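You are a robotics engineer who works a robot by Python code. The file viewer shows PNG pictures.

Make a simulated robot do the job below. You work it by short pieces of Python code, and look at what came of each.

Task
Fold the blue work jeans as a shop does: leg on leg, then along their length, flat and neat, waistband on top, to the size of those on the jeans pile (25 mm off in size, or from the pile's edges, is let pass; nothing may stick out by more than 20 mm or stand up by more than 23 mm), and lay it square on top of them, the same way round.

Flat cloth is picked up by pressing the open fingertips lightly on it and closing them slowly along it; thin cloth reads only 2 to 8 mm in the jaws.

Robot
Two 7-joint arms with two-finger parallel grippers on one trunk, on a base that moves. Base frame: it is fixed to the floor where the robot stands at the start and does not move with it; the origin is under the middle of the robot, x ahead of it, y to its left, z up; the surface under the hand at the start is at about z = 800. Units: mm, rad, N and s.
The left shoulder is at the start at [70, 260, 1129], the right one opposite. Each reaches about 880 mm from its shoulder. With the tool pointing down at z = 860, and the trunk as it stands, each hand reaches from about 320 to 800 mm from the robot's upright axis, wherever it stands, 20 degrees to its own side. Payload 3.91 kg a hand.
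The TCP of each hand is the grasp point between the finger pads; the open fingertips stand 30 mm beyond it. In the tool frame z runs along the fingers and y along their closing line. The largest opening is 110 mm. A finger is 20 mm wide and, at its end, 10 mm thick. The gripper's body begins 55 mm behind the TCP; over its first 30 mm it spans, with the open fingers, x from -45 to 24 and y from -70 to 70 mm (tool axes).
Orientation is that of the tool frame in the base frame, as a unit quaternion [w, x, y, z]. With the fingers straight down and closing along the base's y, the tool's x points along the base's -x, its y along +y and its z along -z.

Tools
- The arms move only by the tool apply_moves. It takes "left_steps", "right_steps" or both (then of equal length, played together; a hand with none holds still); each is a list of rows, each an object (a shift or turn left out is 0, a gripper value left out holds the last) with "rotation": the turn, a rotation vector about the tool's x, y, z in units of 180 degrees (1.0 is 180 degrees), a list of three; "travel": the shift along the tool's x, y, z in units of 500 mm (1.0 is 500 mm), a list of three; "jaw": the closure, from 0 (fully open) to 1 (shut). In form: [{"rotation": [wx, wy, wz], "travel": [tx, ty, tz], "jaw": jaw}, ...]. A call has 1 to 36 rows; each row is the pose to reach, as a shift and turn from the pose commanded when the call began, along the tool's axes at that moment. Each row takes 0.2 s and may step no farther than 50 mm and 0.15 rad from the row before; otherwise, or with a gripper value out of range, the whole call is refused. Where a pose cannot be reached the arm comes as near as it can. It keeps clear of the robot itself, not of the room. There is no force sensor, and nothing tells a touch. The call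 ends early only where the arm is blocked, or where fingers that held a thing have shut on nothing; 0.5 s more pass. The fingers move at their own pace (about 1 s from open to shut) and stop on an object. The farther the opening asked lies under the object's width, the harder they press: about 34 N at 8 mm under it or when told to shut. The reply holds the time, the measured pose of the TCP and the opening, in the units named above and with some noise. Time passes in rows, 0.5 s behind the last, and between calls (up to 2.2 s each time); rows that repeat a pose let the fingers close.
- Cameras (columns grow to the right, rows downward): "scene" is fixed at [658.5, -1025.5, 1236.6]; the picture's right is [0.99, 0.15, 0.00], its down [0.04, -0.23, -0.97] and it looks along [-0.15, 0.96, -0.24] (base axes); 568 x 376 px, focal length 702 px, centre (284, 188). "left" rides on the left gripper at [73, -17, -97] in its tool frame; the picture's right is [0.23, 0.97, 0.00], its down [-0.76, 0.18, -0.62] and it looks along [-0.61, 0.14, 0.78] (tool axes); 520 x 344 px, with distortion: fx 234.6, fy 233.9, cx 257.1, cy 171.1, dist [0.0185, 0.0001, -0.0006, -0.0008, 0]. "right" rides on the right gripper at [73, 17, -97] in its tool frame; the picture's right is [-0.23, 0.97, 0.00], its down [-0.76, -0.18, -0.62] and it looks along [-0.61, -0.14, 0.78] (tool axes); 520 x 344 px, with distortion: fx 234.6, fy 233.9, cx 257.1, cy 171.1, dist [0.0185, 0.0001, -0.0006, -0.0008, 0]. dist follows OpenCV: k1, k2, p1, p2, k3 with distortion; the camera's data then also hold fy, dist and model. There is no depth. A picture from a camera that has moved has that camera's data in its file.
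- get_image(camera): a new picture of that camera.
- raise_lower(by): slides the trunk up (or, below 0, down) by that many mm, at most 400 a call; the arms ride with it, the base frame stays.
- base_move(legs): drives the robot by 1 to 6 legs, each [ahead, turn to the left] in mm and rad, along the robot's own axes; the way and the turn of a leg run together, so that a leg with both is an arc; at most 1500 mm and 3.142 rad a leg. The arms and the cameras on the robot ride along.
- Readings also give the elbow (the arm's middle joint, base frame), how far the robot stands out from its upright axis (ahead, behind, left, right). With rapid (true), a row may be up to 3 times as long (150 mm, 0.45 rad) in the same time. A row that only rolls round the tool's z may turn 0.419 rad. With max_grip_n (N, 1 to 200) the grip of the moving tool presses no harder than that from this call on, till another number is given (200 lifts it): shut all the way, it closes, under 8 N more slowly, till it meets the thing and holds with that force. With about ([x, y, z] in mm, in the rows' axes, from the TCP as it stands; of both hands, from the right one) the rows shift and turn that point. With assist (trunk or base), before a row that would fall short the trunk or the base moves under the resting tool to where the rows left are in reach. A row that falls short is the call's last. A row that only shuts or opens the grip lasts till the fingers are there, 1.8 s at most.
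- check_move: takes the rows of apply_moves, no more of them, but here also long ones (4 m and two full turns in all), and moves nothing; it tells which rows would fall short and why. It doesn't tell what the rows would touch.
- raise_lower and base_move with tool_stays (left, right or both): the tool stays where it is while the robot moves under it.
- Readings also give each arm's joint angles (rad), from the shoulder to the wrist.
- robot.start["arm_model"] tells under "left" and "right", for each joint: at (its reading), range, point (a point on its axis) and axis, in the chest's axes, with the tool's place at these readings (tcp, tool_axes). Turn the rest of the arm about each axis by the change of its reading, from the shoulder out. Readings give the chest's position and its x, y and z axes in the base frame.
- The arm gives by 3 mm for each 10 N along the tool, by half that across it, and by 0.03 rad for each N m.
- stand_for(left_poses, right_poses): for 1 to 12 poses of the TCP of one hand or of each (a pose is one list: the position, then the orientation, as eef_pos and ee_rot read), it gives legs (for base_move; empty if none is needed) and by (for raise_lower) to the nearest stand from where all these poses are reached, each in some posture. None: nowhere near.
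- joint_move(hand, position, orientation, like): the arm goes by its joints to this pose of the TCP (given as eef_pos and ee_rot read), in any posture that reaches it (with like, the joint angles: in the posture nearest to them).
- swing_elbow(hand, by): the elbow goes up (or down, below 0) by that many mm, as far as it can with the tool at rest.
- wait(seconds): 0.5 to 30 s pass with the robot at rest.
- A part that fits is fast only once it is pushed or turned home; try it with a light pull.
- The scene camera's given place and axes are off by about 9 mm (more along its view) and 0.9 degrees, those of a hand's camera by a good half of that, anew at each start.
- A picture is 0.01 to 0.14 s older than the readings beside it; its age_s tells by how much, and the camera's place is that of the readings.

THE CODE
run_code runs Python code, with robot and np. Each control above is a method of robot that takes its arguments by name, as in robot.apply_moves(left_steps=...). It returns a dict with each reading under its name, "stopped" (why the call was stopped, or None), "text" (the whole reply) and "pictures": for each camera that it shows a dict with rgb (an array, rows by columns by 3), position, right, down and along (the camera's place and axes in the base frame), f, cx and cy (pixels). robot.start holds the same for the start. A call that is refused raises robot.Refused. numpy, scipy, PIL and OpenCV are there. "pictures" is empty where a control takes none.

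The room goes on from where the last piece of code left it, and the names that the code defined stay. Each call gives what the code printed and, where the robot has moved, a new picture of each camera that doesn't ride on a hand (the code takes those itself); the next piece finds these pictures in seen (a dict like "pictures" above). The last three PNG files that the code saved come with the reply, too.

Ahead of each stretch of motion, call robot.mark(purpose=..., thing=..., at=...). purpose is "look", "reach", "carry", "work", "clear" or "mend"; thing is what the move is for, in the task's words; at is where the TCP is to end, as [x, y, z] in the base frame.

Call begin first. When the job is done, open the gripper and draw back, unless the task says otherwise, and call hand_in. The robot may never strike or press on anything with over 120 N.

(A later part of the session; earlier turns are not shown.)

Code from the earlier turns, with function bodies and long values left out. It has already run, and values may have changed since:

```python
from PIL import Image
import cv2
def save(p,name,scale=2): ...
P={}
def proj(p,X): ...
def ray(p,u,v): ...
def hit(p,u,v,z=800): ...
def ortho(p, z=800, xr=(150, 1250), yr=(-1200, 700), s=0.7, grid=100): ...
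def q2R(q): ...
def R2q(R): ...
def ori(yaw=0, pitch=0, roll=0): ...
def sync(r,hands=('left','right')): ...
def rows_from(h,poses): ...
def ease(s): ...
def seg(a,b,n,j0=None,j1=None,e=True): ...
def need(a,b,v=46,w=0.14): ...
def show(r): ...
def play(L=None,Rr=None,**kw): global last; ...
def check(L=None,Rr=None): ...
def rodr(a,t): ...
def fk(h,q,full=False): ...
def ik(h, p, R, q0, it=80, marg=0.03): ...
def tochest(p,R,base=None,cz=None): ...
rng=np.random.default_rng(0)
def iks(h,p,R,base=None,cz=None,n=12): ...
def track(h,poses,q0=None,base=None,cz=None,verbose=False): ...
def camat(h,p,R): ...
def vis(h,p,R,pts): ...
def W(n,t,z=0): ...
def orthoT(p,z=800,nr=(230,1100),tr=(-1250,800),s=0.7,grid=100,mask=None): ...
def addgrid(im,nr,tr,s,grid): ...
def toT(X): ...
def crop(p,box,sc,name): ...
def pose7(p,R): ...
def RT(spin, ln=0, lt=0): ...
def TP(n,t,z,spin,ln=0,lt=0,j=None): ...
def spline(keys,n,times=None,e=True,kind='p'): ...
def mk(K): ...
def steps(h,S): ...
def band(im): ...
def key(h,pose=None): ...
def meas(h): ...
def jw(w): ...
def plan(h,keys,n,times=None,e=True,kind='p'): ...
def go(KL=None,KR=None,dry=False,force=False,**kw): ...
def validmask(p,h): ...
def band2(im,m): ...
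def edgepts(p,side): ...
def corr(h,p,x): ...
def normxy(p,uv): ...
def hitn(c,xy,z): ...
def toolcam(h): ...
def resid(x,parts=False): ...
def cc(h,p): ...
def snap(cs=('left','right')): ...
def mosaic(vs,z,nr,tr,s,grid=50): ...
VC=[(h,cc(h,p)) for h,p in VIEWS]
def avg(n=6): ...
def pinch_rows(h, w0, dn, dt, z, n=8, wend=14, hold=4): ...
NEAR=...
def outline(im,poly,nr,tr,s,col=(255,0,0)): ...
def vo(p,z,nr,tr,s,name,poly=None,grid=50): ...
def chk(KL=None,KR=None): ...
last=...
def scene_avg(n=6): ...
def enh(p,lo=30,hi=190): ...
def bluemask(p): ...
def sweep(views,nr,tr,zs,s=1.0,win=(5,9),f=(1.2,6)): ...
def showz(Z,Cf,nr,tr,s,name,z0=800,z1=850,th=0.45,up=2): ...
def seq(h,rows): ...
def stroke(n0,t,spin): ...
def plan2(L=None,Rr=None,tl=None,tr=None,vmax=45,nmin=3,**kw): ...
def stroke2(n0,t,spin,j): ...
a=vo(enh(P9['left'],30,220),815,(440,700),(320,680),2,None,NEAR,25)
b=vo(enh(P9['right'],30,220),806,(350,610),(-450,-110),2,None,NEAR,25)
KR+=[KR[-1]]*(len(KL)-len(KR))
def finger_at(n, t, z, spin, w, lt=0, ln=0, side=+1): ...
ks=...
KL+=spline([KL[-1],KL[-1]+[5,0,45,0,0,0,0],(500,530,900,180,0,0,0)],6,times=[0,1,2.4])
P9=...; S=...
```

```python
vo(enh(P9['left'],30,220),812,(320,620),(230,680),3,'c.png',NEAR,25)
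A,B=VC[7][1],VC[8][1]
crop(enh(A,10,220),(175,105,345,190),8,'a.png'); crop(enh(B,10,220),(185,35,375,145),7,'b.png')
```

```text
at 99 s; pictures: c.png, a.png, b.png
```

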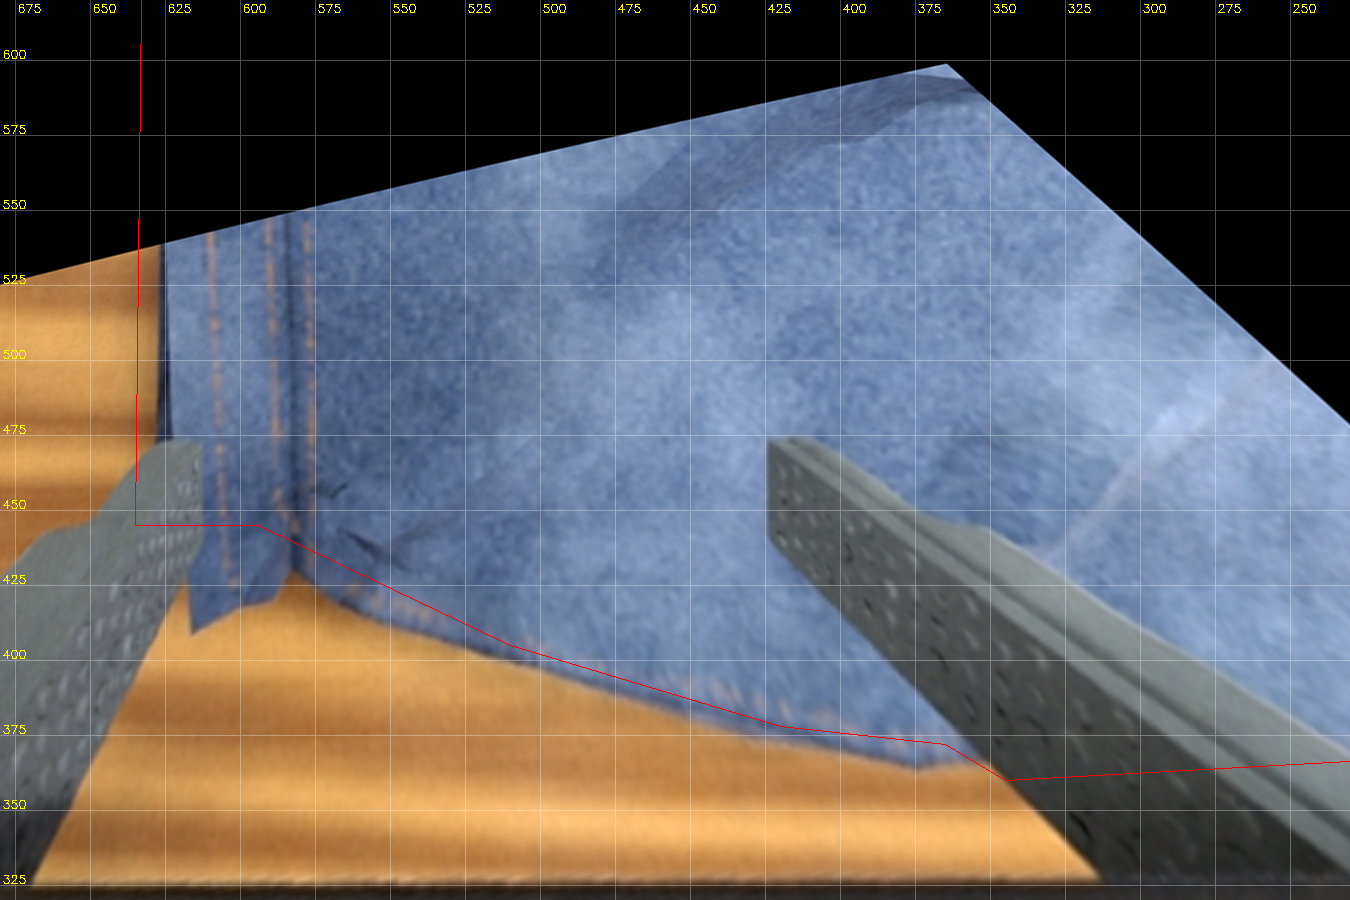

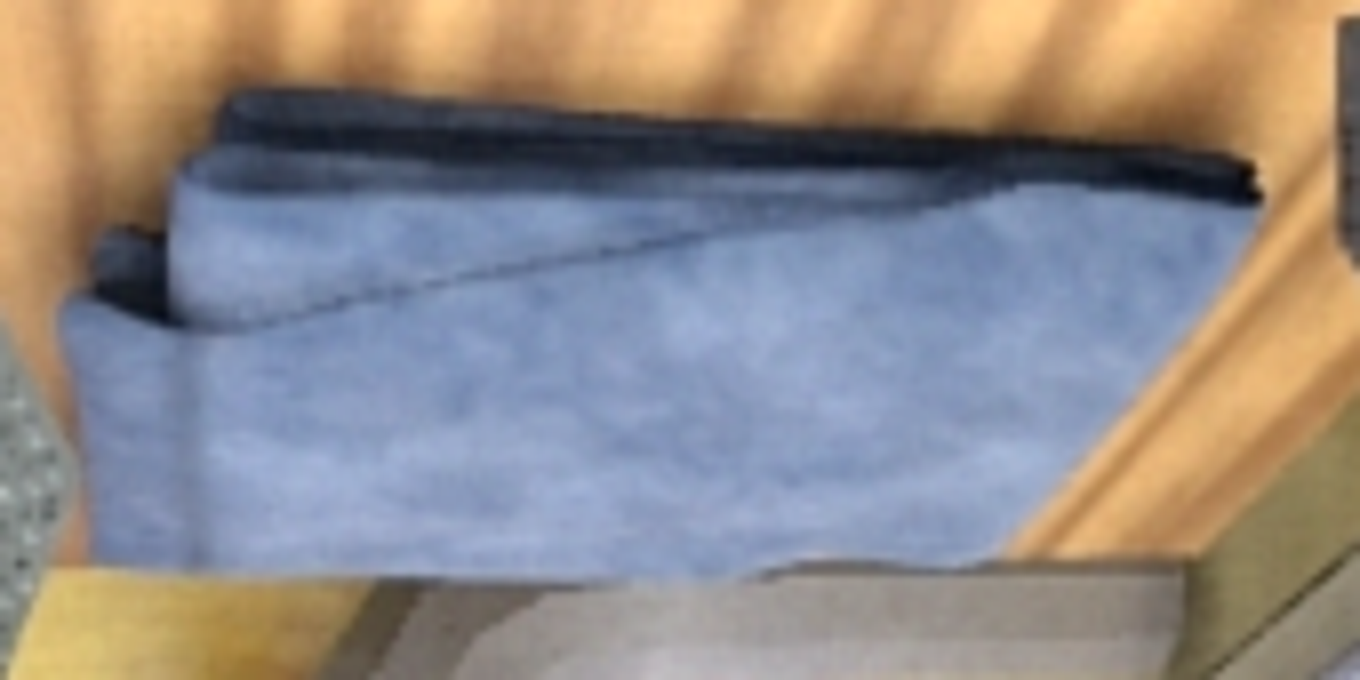

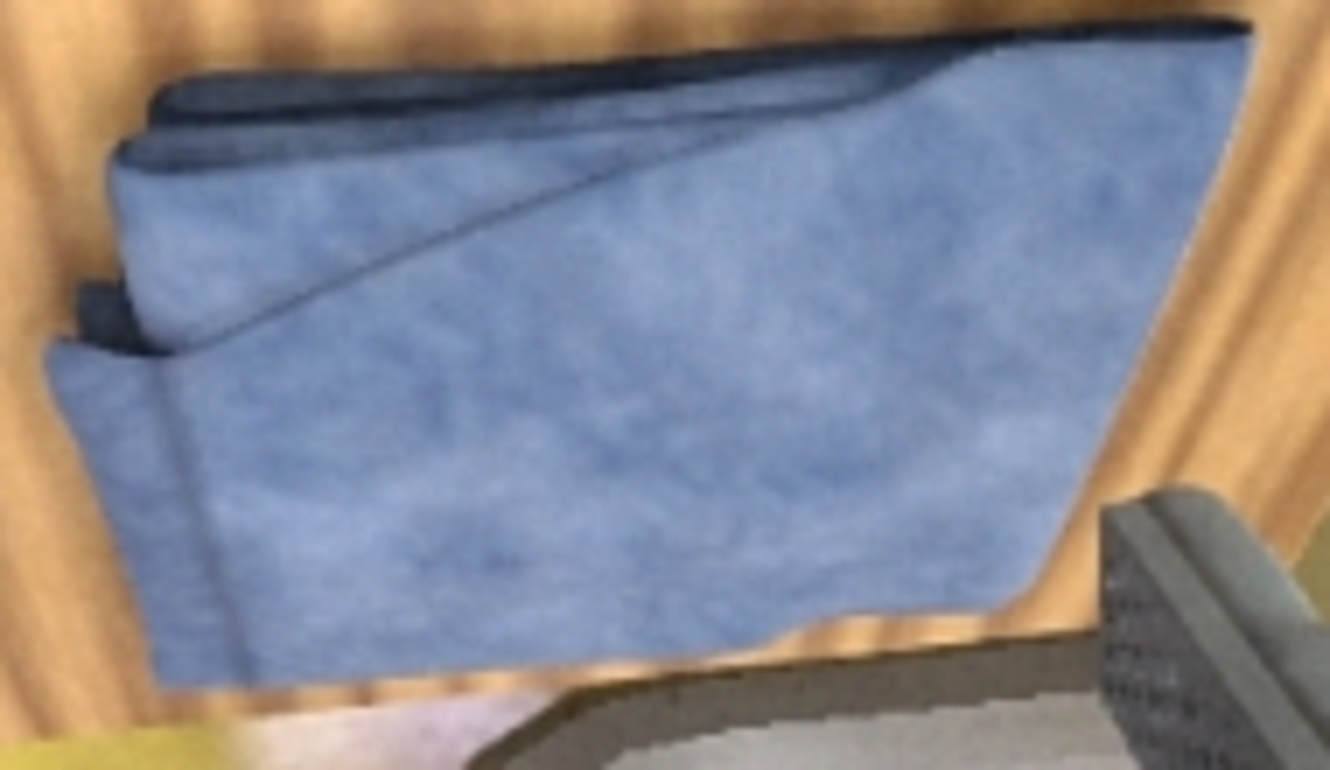

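```python
def tri(obs):
    A_=np.zeros((3,3)); b=np.zeros(3)
    for p,u,v in obs:
        d=ray(p,u,v); Mx=np.eye(3)-np.outer(d,d); A_+=Mx; b+=Mx@p['position']
    X=np.linalg.solve(A_,b); return toT(X),[np.round(proj(p,X)[0]-[u,v],1) for p,u,v in obs]
fa=lambda u,v:(A,175+u/8-.5,105+v/8-.5); fb=lambda u,v:(B,185+u/7-.5,35+v/7-.5)
for nm,a,b in (('wb outer',(60,305),(46,350)),('junction',(185,328),(165,358)),('wb spine',(93,568),(157,688)),('seam spine',(203,570),(250,685)),('far left',(1262,205),(1250,38)),('dark fold',(225,98),(160,88)),('dark wb',(97,235),(80,285)),('notch',(780,568),(830,622)),('far right',(990,562),(1020,598))):
    print(nm,*tri([fa(*a),fb(*b)]))
print('table corner',*tri([(A,217/2-.5,352/2-.5),(B,130+45/5-.5,40+525/5-.5)]))
```

```text
wb outer [ 546.72 -735.06  834.35] [array([ 0.1, -0. ]), array([-0.,  0.])]
junction [ 583.31 -738.66  839.38] [array([ 0.2, -0.1]), array([-0.2,  0.1])]
wb spine [ 540.4  -914.21  836.95] [array([-0.2,  0.1]), array([ 0.2, -0.1])]
seam spine [ 579.95 -916.05  838.23] [array([-0.6,  0.3]), array([ 0.6, -0.4])]
far left [ 908.5  -670.33  833.78] [array([-0.2,  0. ]), array([ 0.3, -0.1])]
dark fold [ 597.39 -671.78  804.81] [array([ 0.5, -0.2]), array([-0.4,  0.3])]
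dark wb [ 557.29 -733.23  809.56] [array([ 0.3, -0.1]), array([-0.2,  0.2])]
notch [ 818.97 -921.51  836.07] [array([ 1.1, -0.3]), array([-1.3,  0.5])]
far right [ 899.26 -906.01  843.56] [array([-0.5,  0.1]), array([ 0.6, -0.2])]
table corner [  288.76 -1007.68   787.92] [array([ 0.2, -0.1]), array([-0.1,  0.1])]
at 99 s; pictures: none, as the robot has not moved
```

```python
pile=np.array([W(n,t,835) for n in np.linspace(535,925,6) for t in np.linspace(-975,-655,6)])
import time; t0=time.time(); res=[]
k0=np.array(key('right')); SC=toT(P['scene']['position'])
for i in range(6000):
    k=np.array([rng.uniform(500,740),rng.uniform(-950,-680),rng.uniform(1000,1200),rng.uniform(-300,-170),rng.uniform(-10,45),rng.uniform(-55,0),0.0])
    p,R,_=TP(*k[:6]); c=toT(camat('right',p,R)['position'])
    if c[1]>-760 or np.linalg.norm(c-SC)<200: continue
    wr=toT(p-R.apply([0,0,190.]))
    if np.linalg.norm(wr-[199,-248,1227])>670: continue
    v=vis('right',p,R,pile)
    if v<0.85: continue
    q,w=track('right',mk(spline([k0,(k0+k)/2+[0,0,40,0,0,0,0],k],8)))
    if w<2: res.append((v,c,k,q))
    if time.time()-t0>40: break
res.sort(key=lambda a:-a[0]+a[1][1]/1500+a[1][2]/4000)
for r_ in res[:8]: print(round(r_[0],2),r_[1],r_[2],r_[3])
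```

```text
0.89 [ 434.73 -921.89 1157.76] [ 521.16 -864.72 1052.74 -273.53   30.93   -7.27    0.  ] [-0.14  1.78 -0.07  0.84 -0.99  0.5  -0.44]
0.86 [ 413.68 -934.05 1148.75] [ 508.79 -895.23 1042.84 -267.01   38.23  -16.71    0.  ] [ 0.71  1.76 -0.91  1.04 -0.73  0.33 -0.5 ]
0.89 [ 441.45 -873.85 1197.6 ] [ 520.03 -838.17 1077.92 -248.45   39.46  -17.36    0.  ] [ 0.78  1.89 -0.95  1.38 -0.71  0.18 -0.63]
0.89 [ 450.44 -873.83 1217.56] [ 506.61 -847.73 1083.64 -229.71   37.88  -17.4     0.  ] [ 0.77  1.89 -0.92  1.34 -0.75  0.21 -0.99]
0.86 [ 441.19 -902.06 1200.97] [ 528.49 -856.87 1090.94 -253.46   41.94  -13.94    0.  ] [ 0.72  1.83 -0.83  1.2  -0.76  0.32 -0.63]
0.86 [ 517.35 -930.46 1288.34] [ 552.12 -902.95 1147.61 -207.36   37.85   -9.07    0.  ] [-0.59  1.95  0.07  0.46 -0.76  0.95 -1.45]
0.86 [ 486.99 -915.99 1254.01] [ 542.98 -874.33 1124.02 -221.39   42.26   -8.61    0.  ] [ 0.09  1.82 -0.23  0.86 -0.87  0.58 -1.28]
0.86 [ 413.3  -884.97 1245.63] [ 509.39 -858.84 1136.75 -262.92   40.25  -22.53    0.  ] [ 0.86  1.89 -0.81  1.33 -0.88  0.11 -0.49]
at 99 s; pictures: none, as the robot has not moved
```

```python
t0=time.time(); res=[]; qn=np.array(last['right_joint angles'])
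for i in range(30000):
    k=np.array([rng.uniform(520,760),rng.uniform(-900,-600),rng.uniform(960,1160),rng.uniform(-280,-80),rng.uniform(-10,50),rng.uniform(-40,20),0.0])
    p,R,_=TP(*k[:6]); c=toT(camat('right',p,R)['position'])
    if c[1]>-690 or np.linalg.norm(c-SC)<200: continue
    wr=toT(p-R.apply([0,0,190.]))
    if np.linalg.norm(wr-[199,-248,1227])>675: continue
    v=vis('right',p,R,pile)
    if v<0.8: continue
    q,w=track('right',mk(spline([k0,(k0+k)/2+[0,0,40,0,0,0,0],k],6)))
    if w<2 and q[1]<1.4: res.append((v,c,k,q))
    if time.time()-t0>50: break
res.sort(key=lambda a:-a[0]+a[1][1]/1500+a[1][2]/4000)
for r_ in res[:10]: print(round(r_[0],2),r_[1],r_[2],r_[3])
```

```text
0.89 [ 653.01 -759.73 1286.65] [ 676.89 -755.54 1141.11 -254.21   11.    -29.29    0.  ] [ 2.29  0.89 -2.54  0.91 -1.29  0.08 -0.39]
0.81 [ 631.49 -831.99 1224.68] [ 656.23 -849.94 1080.34 -167.12   40.57   -7.63    0.  ] [ 2.17  1.23 -2.44  0.61 -0.8   0.6  -2.14]
0.81 [ 643.19 -835.77 1247.68] [ 659.49 -819.48 1101.94 -235.02   18.08  -22.28    0.  ] [ 2.22  1.01 -2.54  0.7  -1.11  0.26 -0.91]
0.83 [ 656.81 -768.28 1242.25] [ 662.65 -765.5  1094.85 -254.69    3.33  -29.73    0.  ] [ 2.14  0.85 -2.54  0.79 -1.31  0.11 -0.42]
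0.83 [ 629.45 -782.55 1286.86] [ 683.9  -776.68 1149.86 -278.09   11.28  -27.36    0.  ] [ 2.19  0.82 -2.54  0.62 -1.28  0.23 -0.14]
0.81 [ 651.37 -795.39 1241.36] [ 663.51 -799.5  1094.38 -247.32    9.8   -32.04    0.  ] [ 2.19  0.95 -2.53  0.86 -1.19  0.02 -0.56]
0.83 [ 603.98 -757.55 1270.73] [ 655.21 -749.33 1132.61 -233.94   33.13  -25.48    0.  ] [ 2.66  1.32 -2.51  1.41 -1.15 -0.23 -0.69]
0.81 [ 631.48 -797.06 1291.9 ] [ 692.18 -777.84 1158.81 -256.74   25.75  -24.08    0.  ] [ 2.4   1.04 -2.5   0.95 -1.12  0.09 -0.4 ]
0.83 [ 664.42 -712.7  1229.85] [ 716.9  -724.38 1092.45 -244.98   27.77  -35.3     0.  ] [ 2.24  1.12 -2.33  1.35 -1.09 -0.38 -0.33]
0.81 [ 640.5  -752.27 1230.91] [ 636.86 -757.51 1083.5  -220.72   16.49  -27.14    0.  ] [ 2.43  1.16 -2.53  1.26 -1.23 -0.13 -0.88]
at 99 s; pictures: none, as the robot has not moved
```

```python
KL,KR=plan2(None,[(560,-560,1010,-205,10,-14,0),(660,-775,1075,-240,16,-27,0)])
print(chk(None,KR), vis('right',*TP(*KR[-1][:6])[:2],pile))
robot.mark(purpose='look',thing='jeans pile: its size',at=TP(*KR[-1][:6])[0].tolist())
if go(None,KR):
    P10=snap(('right',)); save(P10['right'],'right.png'); C=P10['right']; print(toT(C['position']))
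    vo(enh(C,10,230),836,(500,980),(-1020,-620),2,'a.png',None,25)
```

```text
every row is in reach 0.7777777777777778
right max step [41.71  0.11]
t 102.2 stopped None base [128.8, -16.4, -0.222] chest z 1227.7
  left [602.2, 410.2, 929.8] [0.0, 0.994, -0.108, 0.001] w 107.6 q [1.85, 1.391, -2.025, 2.018, -1.386, -0.033, -0.951] el [428.0, 561.0, 1241.0]
  right [472.8, -883.3, 1102.2] [0.158, 0.778, -0.567, 0.22] w 108.0 q [2.168, 1.14, -2.203, 1.03, -1.265, -0.171, -0.714] el [222.0, -644.0, 1314.0]
   left tip [500.13 529.95 899.8  180.     0.11   0.01] cmd [500. 530. 900. 180.  -0.  -0.   0.]
   right tip [ 659.42 -774.63 1076.6  -239.77   16.01  -27.04] cmd [ 660. -775. 1075. -240.   16.  -27.    0.]
[ 640.26 -779.57 1231.58]
at 102 s; pictures: scene, right.png, a.png
```

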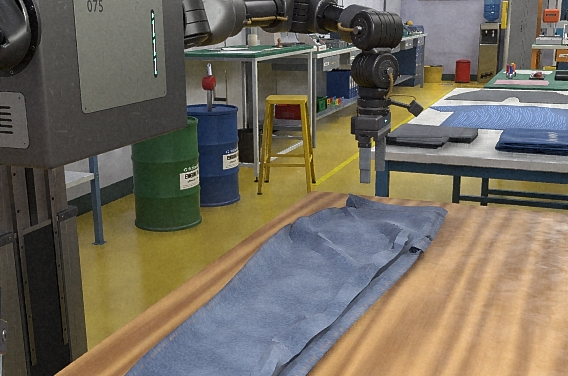

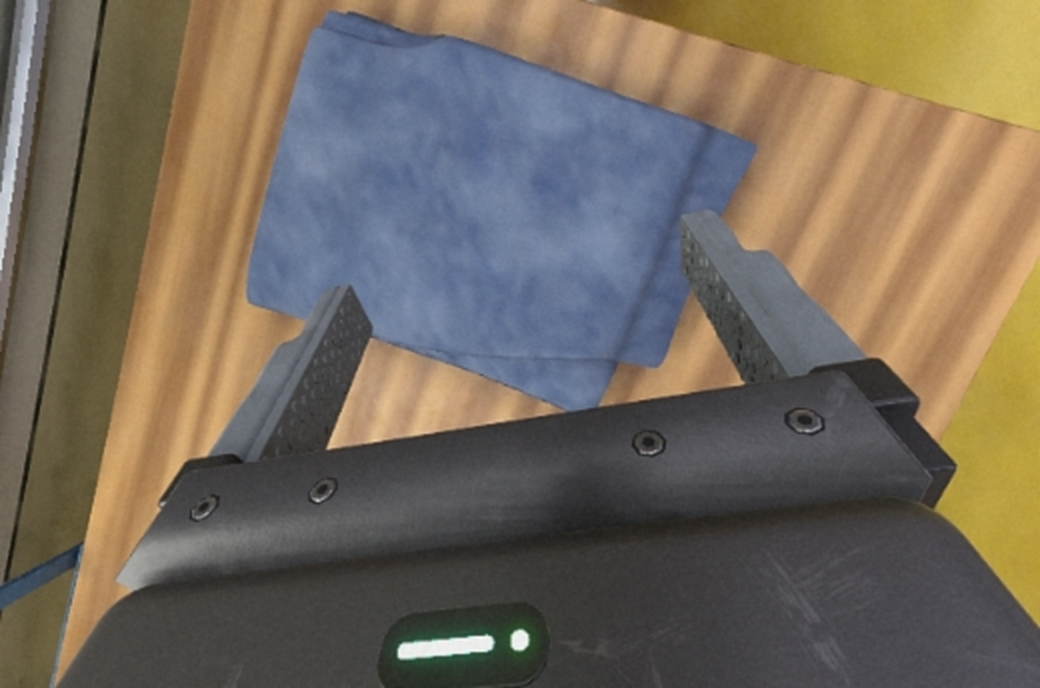

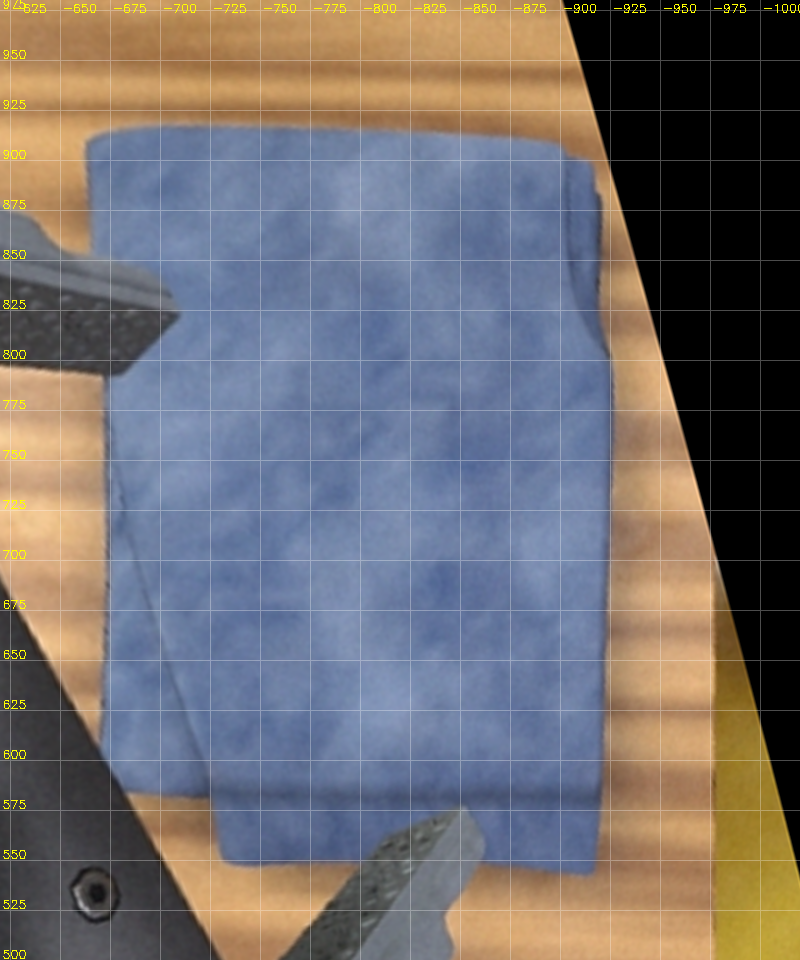

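```python
for nm,Q in (('A',A),('B',B)):
  for z in range(828,848,4):
    a=band(orthoT(C,z,(620,880),(-890,-750),1,0)); b=band(orthoT(Q,z,(590,910),(-920,-720),1,0))
    m=cv2.matchTemplate(b,a,cv2.TM_CCOEFF_NORMED); i,j=np.unravel_index(m.argmax(),m.shape); print(nm,z,round(float(m.max()),2),i-30,j-30)
fc=lambda u,v:(C,u/2-.5,v/2-.5)
for nm,a,b,c in (('wb outer',(60,305),(46,350),(660,367)),('wb spine',(93,568),(157,688),(756,147)),('seam spine',(203,570),(250,685),(711,128)),('far left',(1262,205),(1250,38),(248,301))):
    print(nm,*tri([fa(*a),fb(*b),fc(*c)]))
for s in ('near','far','right'): print(s,np.array(edgepts(C,s)).tolist()[:6], np.array(edgepts(B,s)).tolist()[:3])
nr,tr=(520,940),(-950,-640); Z,Cf,sc=sweep([A,B,C],nr,tr,np.arange(815,860,1.0),win=(16,16),f=(4,18)); showz(Z,Cf,nr,tr,1,'a.png',815,860,0.3,2)
```

```text
A 828 0.39 -1 30
A 832 0.63 0 30
A 836 0.69 0 27
A 840 0.66 1 20
A 844 0.64 2 12
B 828 0.85 5 27
B 832 0.85 5 23
B 836 0.84 4 19
B 840 0.85 4 14
B 844 0.84 4 10
wb outer [ 547.43 -732.93  836.04] [array([0.2, 0.1]), array([ 0. , -0.2]), array([0.3, 0.1])]
wb spine [ 541.31 -915.92  835.69] [array([ 0.2, -0. ]), array([ 0.7, -0.2]), array([1.6, 0.4])]
seam spine [ 579.95 -918.91  836.53] [array([-0.6,  0.2]), array([ 0.8, -0.3]), array([0.3, 0.2])]
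far left [ 906.19 -666.    838.49] [array([0.2, 0.5]), array([ 0.6, -0.5]), array([1.2, 0.1])]
near [[289.21111729741096, -850.5]] [[296.8743369579315, -950.5], [297.89331436157227, -900.5], [297.20875519514084, -850.5]]
far [[1049.4609619379044, -850.5], [1049.0152789354324, -800.5], [1049.6283926218748, -750.5], [1050.2643198370934, -700.5], [1049.6837999224663, -650.5], [1050.1410800218582, -600.5]] [[1045.9511815309525, -900.5], [1047.4372555613518, -850.5], [1047.0934445858002, -800.5]]
right [[449.5, -996.1796519160271]] [[329.5, -997.08721357584], [369.5, -1000.6035013943911], [409.5, -994.2137561440468]]
at 102 s; pictures: a.png
```

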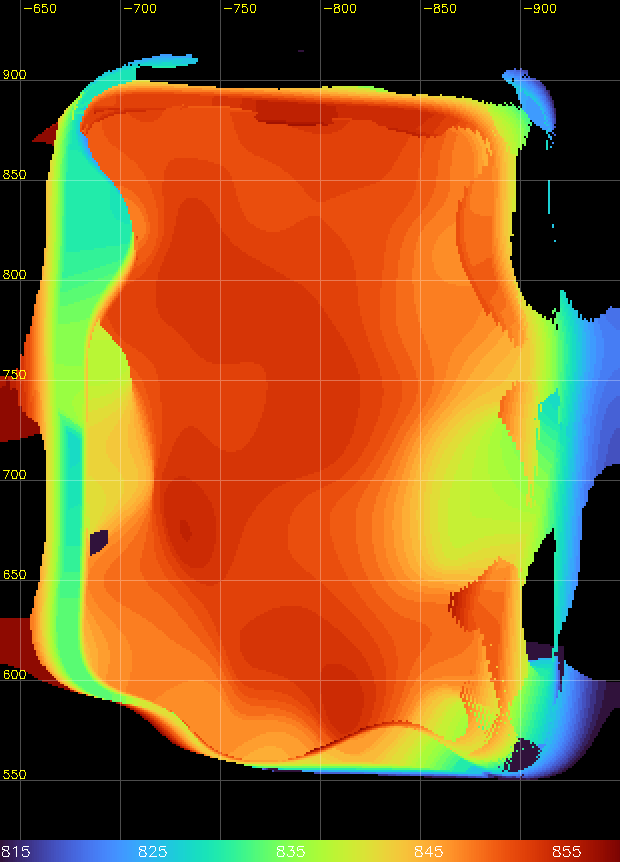

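```python
robot.mark(purpose='reach',thing='hems of the blue work jeans',at=TP(478,-378,802,-180)[0].tolist())
KL,KR=plan2(None,[(545,-600,1010,-200,5,-8,jw(90))])
go(None,KR)
P11=snap(('right',)); save(P11['right'],'a.png')
def edgekey(n,t_in,z_in,w,spin,sgn,dz=5.5,cap=9,ln=0):
    # inner finger's inner face at t_in, pressed to z_in; outer finger (on the -sgn side) dz lower
    a=min(np.degrees(np.arcsin(dz/(w+10))),cap)
    return np.array([n,t_in-sgn*w/2*np.cos(np.radians(a)),z_in-w/2*np.sin(np.radians(a)),spin,ln,sgn*a,jw(w)])
k=edgekey(478,-349,803.5,64,-180,+1)
KL,KR=plan2(None,[k+[5,-15,75,0,0,-2,0],k],None,[0,2.2,3.6],vmax=35)
go(None,KR); print(k)
P11=snap(('right',)); save(P11['right'],'right.png')
```

```text
right max step [33.28  0.13]
t 104.3 stopped None base [128.8, -16.4, -0.222] chest z 1227.3
  left [602.0, 410.1, 930.0] [0.0, 0.994, -0.108, 0.001] w 107.6 q [1.85, 1.391, -2.025, 2.018, -1.388, -0.033, -0.951] el [428.0, 561.0, 1241.0]
  right [401.0, -698.0, 1040.9] [0.068, 0.957, -0.278, 0.05] w 90.0 q [2.519, 1.288, -2.52, 1.772, -1.47, 0.054, -0.85] el [151.0, -653.0, 1312.0]
   left tip [499.95 529.81 900.   180.     0.11   0.01] cmd [500. 530. 900. 180.  -0.  -0.   0.]
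   right tip [ 544.24 -599.86 1011.33 -200.      5.21   -8.16] cmd [ 545.   -600.   1010.   -200.      5.     -8.      0.18]
right max step [33.13  0.06]
t 107.9 stopped None base [128.8, -16.4, -0.222] chest z 1228.4
  left [601.7, 410.8, 929.8] [0.0, 0.994, -0.108, 0.001] w 107.6 q [1.848, 1.391, -2.026, 2.018, -1.384, -0.035, -0.951] el [429.0, 561.0, 1241.0]
  right [384.2, -476.3, 833.6] [-0.035, 0.993, -0.109, 0.005] w 63.9 q [1.562, 1.145, -2.136, 2.162, -1.018, -0.269, -0.654] el [242.0, -649.0, 1210.0]
   left tip [499.51 530.43 899.8  180.     0.11   0.01] cmd [500. 530. 900. 180.  -0.  -0.   0.]
   right tip [ 477.59 -380.57  803.68 -180.13    0.14    4.05] cmd [ 478.   -380.91  801.12 -180.      0.      4.26    0.42]
[ 478.   -380.91  801.12 -180.      0.      4.26    0.42]
at 108 s; pictures: scene, a.png, right.png
```

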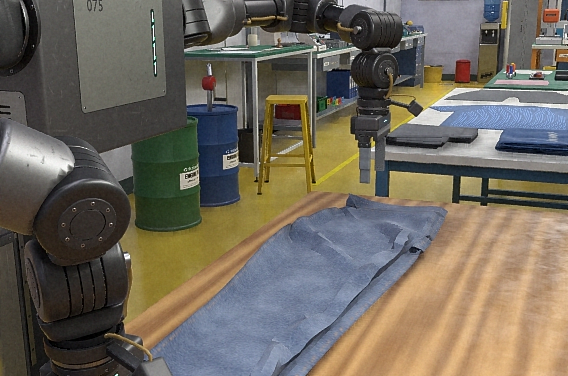

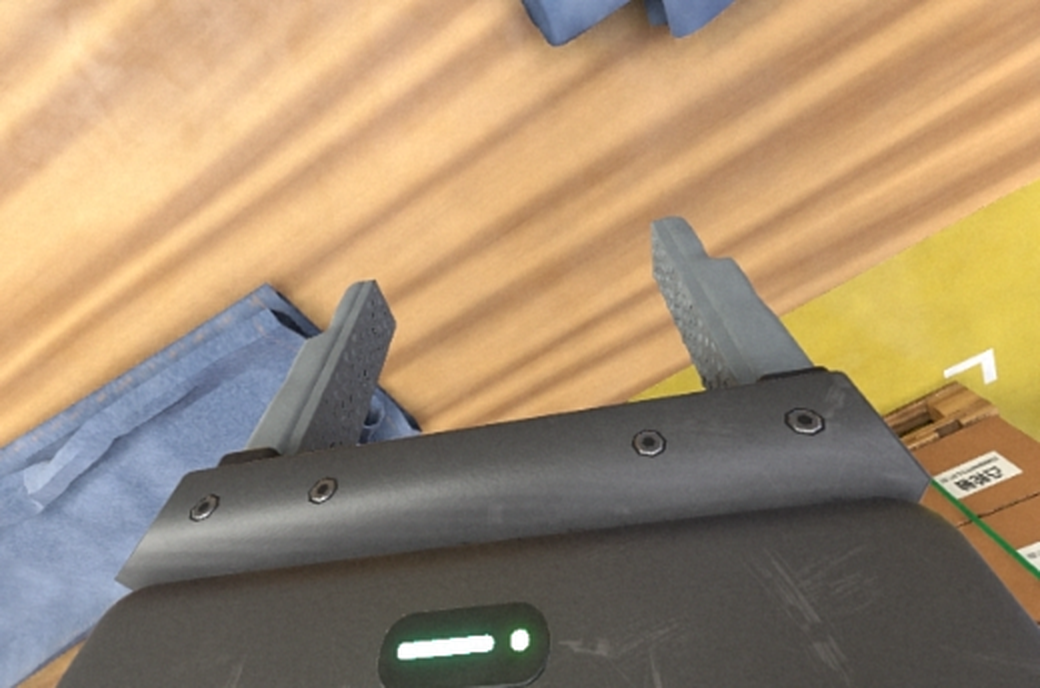

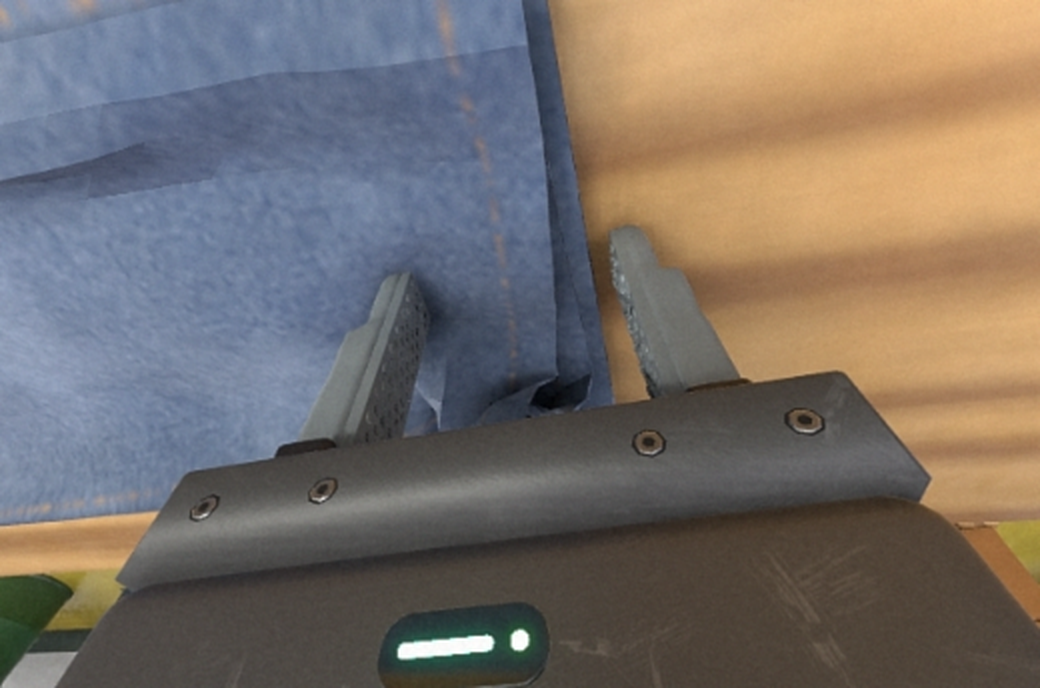

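```python
robot.mark(purpose='work',thing='blue work jeans: fold the hems over to the middle',at=TP(478,130,830,-180,0,-55)[0].tolist())
KR=[edgekey(478,-349,803.7,w,-180,+1,dz=6.3) for w in (59,54,49,44,39,34,29,24,19)]
k=edgekey(478,-349,804,14,-180,+1,dz=6.3); k[6]=jw(19); KR.append(k.copy()); k[6]=1; KR+=[k.copy(),k.copy()]
go(None,KR,max_grip_n=20)
P11=snap(('right',)); save(P11['right'],'right.png')
```

```text
right max step [2.56 0.02]
t 111.4 stopped None base [128.8, -16.4, -0.222] chest z 1228.3
  left [601.7, 410.8, 929.7] [0.0, 0.994, -0.108, 0.001] w 107.6 q [1.848, 1.391, -2.026, 2.018, -1.384, -0.035, -0.951] el [429.0, 561.0, 1241.0]
  right [389.0, -453.9, 836.0] [-0.08, 0.991, -0.11, 0.009] w 11.5 q [1.538, 1.152, -2.107, 2.175, -0.963, -0.225, -0.66] el [239.0, -649.0, 1207.0]
   left tip [499.51 530.43 899.7  180.     0.11   0.01] cmd [500. 530. 900. 180.  -0.  -0.   0.]
   right tip [ 477.42 -354.97  806.39 -180.27    0.06    9.23] cmd [ 478.   -355.91  802.9  -180.      0.      9.      1.  ]
at 111 s; pictures: scene, right.png
```

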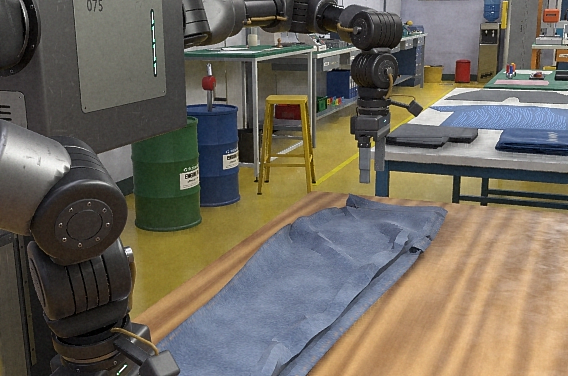

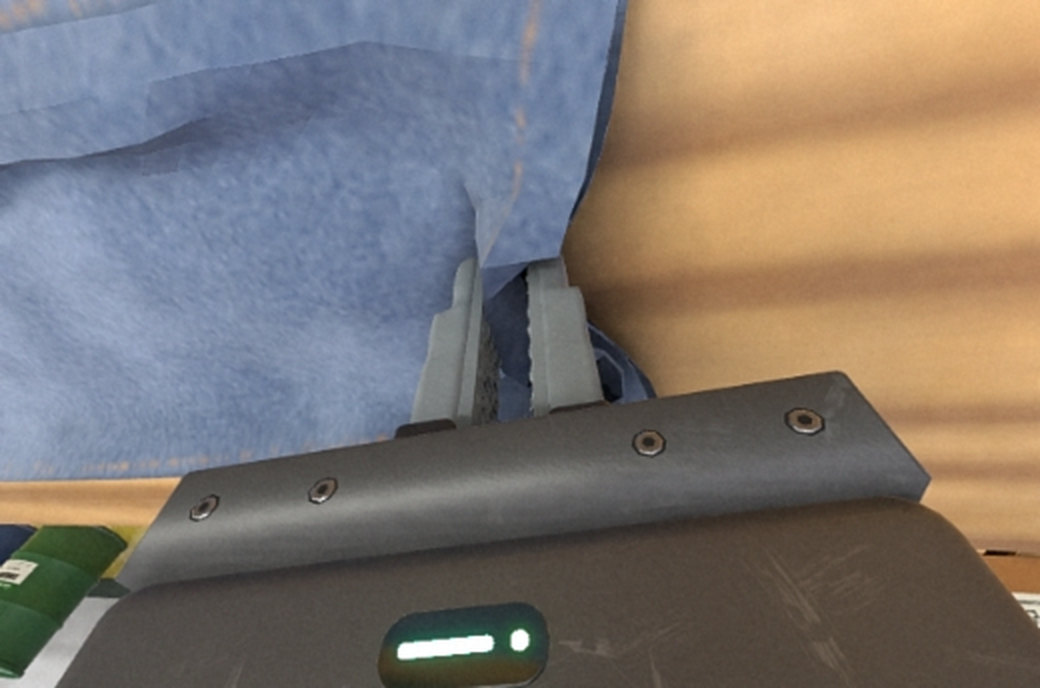

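```python
path=[(478,-345,850,-180,0,8),(478,-280,950,-180,0,-2),(478,-150,1005,-180,0,-18),(478,-10,975,-180,0,-32),(478,85,890,-180,0,-42),(478,120,832,-180,0,-45)]
K=plan('right',path,26,times=[0,0.7,2,3.4,4.8,6.2,7.1]); print(chk(None,K), steps('right',mk(K)))
KL,KR=plan2(None,path[:3],None,[0,0.8,2.1,3.5],vmax=35)
if go(None,KR):
    P11=snap(('right','left')); save(P11['right'],'right.png'); S=scene_avg(); save(enh(S,10,220),'a.png')
```

```text
right hand would fall short: row 16, 17, 18, 19, 20, 21, 22, 23, 24, 25, 26 (row 16: the arm would meet the robot's body; short by 25.0 mm and 0.035 rad; no clear posture reaches the last pose from here; with assist the robot look (np.float64(39.876778180084116), 0.0736669924215925)
right max step [33.57  0.06]
t 115.0 stopped None base [128.8, -16.4, -0.222] chest z 1227.8
  left [602.1, 410.0, 930.0] [0.0, 0.994, -0.108, 0.001] w 107.6 q [1.847, 1.391, -2.021, 2.018, -1.386, -0.035, -0.951] el [429.0, 561.0, 1241.0]
  right [435.8, -239.2, 1033.9] [0.156, 0.982, -0.108, -0.016] w 8.5 q [2.304, -0.016, -2.201, 2.367, -0.915, 0.328, 0.569] el [432.0, -318.0, 1467.0]
   left tip [500.07 529.73 900.   180.     0.11   0.01] cmd [500. 530. 900. 180.  -0.  -0.   0.]
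   right tip [ 477.04 -149.33 1005.37 -180.15    0.08  -18.04] cmd [ 478. -150. 1005. -180.   -0.  -18.    1.]
at 115 s; pictures: scene, right.png, a.png
```

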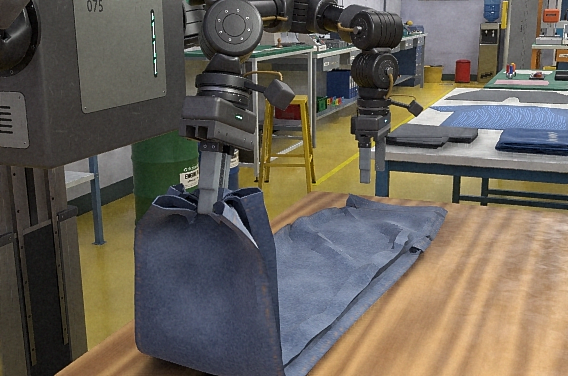

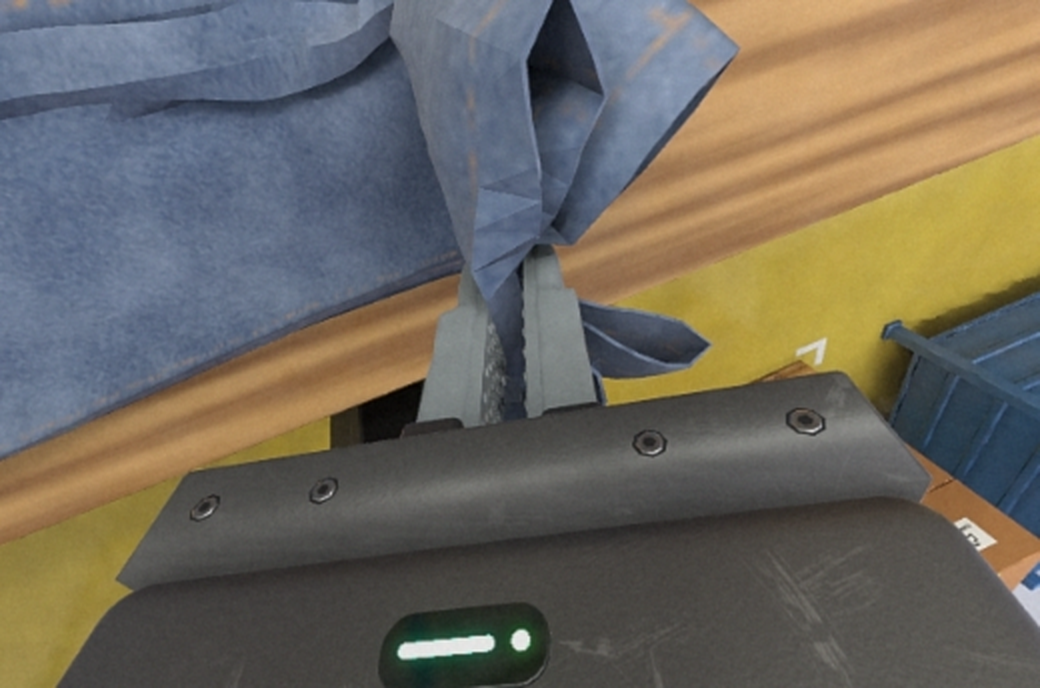

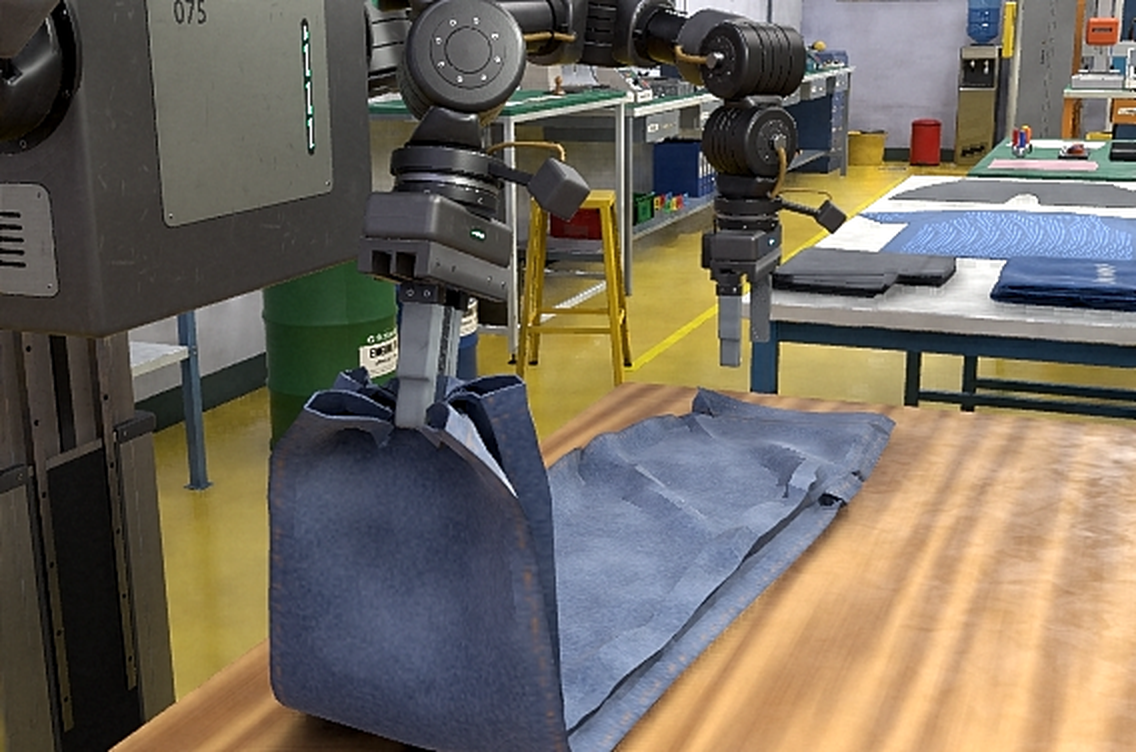

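```python
for ln,lt in ((-15,-40),(-15,-30),(-10,-25),(-20,-20),(0,-20),(-10,-15),(0,-10),(-25,-35),(-25,-45),(0,0)):
    pth=[(478,-10,975,-180,ln*.7,(lt-18)/2),(478,85,890,-180,ln,lt),(478,120,832,-180,ln,lt)]
    K=plan('right',pth,14,times=[0,1.4,2.8,3.7]); print(ln,lt,chk(None,K)[:150])
```

```text
-15 -40 right hand would fall short: row 7, 8, 9, 10, 11, 12, 13, 14 (row 7: joint 2, 5 at its end (1 is at the shoulder); short by 33.0 mm and 0.07 rad; no c
-15 -30 right hand would fall short: row 8, 9, 10, 11, 12, 13, 14 (row 8: joint 2, 5 at its end (1 is at the shoulder); short by 36.0 mm and 0.052 rad; no cle
-10 -25 right hand would fall short: row 8, 9, 10, 11, 12, 13, 14 (row 8: joint 2, 5 at its end (1 is at the shoulder); short by 16.0 mm and 0.017 rad; no cle
-20 -20 right hand would fall short: row 9, 10, 11, 12, 13, 14 (row 9: joint 2, 5 at its end (1 is at the shoulder); short by 19.0 mm and 0.017 rad; no clear 
0 -20 right hand would fall short: row 9, 10, 11, 12, 13, 14 (row 9: joint 2, 5 at its end (1 is at the shoulder); short by 33.0 mm and 0.017 rad; no clear 
-10 -15 right hand would fall short: row 10, 11, 12, 13, 14 (row 10: joint 2, 5 at its end (1 is at the shoulder); short by 5.0 mm and 0.0 rad; no clear postu
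0 -10 right hand would fall short: row 12, 13, 14 (row 12: joint 2, 5 at its end (1 is at the shoulder); short by 18.0 mm and 0.0 rad; no clear posture reac
-25 -35 right hand would fall short: row 7, 8, 9, 10, 11, 12, 13, 14 (row 7: joint 2, 5 at its end (1 is at the shoulder); short by 20.0 mm and 0.035 rad; no 
-25 -45 right hand would fall short: row 6, 7, 8, 9, 10, 11, 12, 13, 14 (row 6: joint 2, 5 at its end (1 is at the shoulder); short by 10.0 mm and 0.035 rad; 
0 0 every row is in reach
at 115 s; pictures: scene
```

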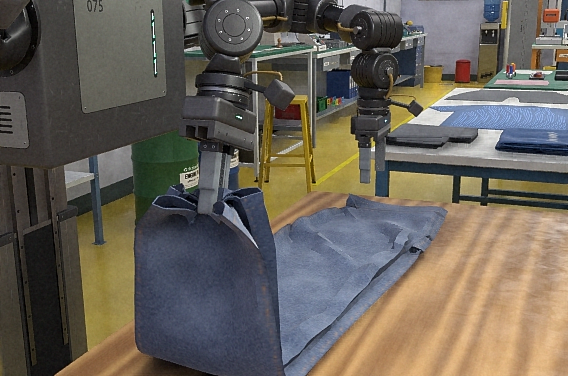

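```python
KL,KR=plan2(None,[(478,-10,975,-180,0,-10),(478,85,890,-180,0,-2),(478,120,832,-180,0,0)],None,[0,1.4,2.8,3.7],vmax=35)
if go(None,KR):
    P11=snap(('right','left')); save(P11['right'],'right.png'); S=scene_avg(); crop(enh(S),(110,150,470,376),4,'a.png'); vo(enh(S),815,(340,680),(-250,800),1.4,'b.png',NEAR)
```

```text
right max step [34.02  0.04]
t 117.9 stopped None base [128.8, -16.4, -0.222] chest z 1224.8
  left [602.3, 410.5, 929.8] [0.0, 0.994, -0.108, 0.001] w 107.6 q [1.899, 1.388, -2.072, 2.023, -1.382, -0.026, -0.948] el [428.0, 561.0, 1241.0]
  right [492.3, 15.2, 862.5] [0.004, 0.994, -0.109, 0.0] w 8.3 q [1.621, -0.384, -1.993, 1.653, -1.136, 0.014, 0.454] el [509.0, -194.0, 1229.0]
   left tip [500.16 530.27 899.8  180.     0.11   0.01] cmd [500. 530. 900. 180.  -0.  -0.   0.]
   right tip [ 477.58  120.32  832.5  -180.12    0.05   -0.46] cmd [ 478.  120.  832. -180.   -0.   -0.    1.]
at 118 s; pictures: scene, right.png, a.png, b.png
```

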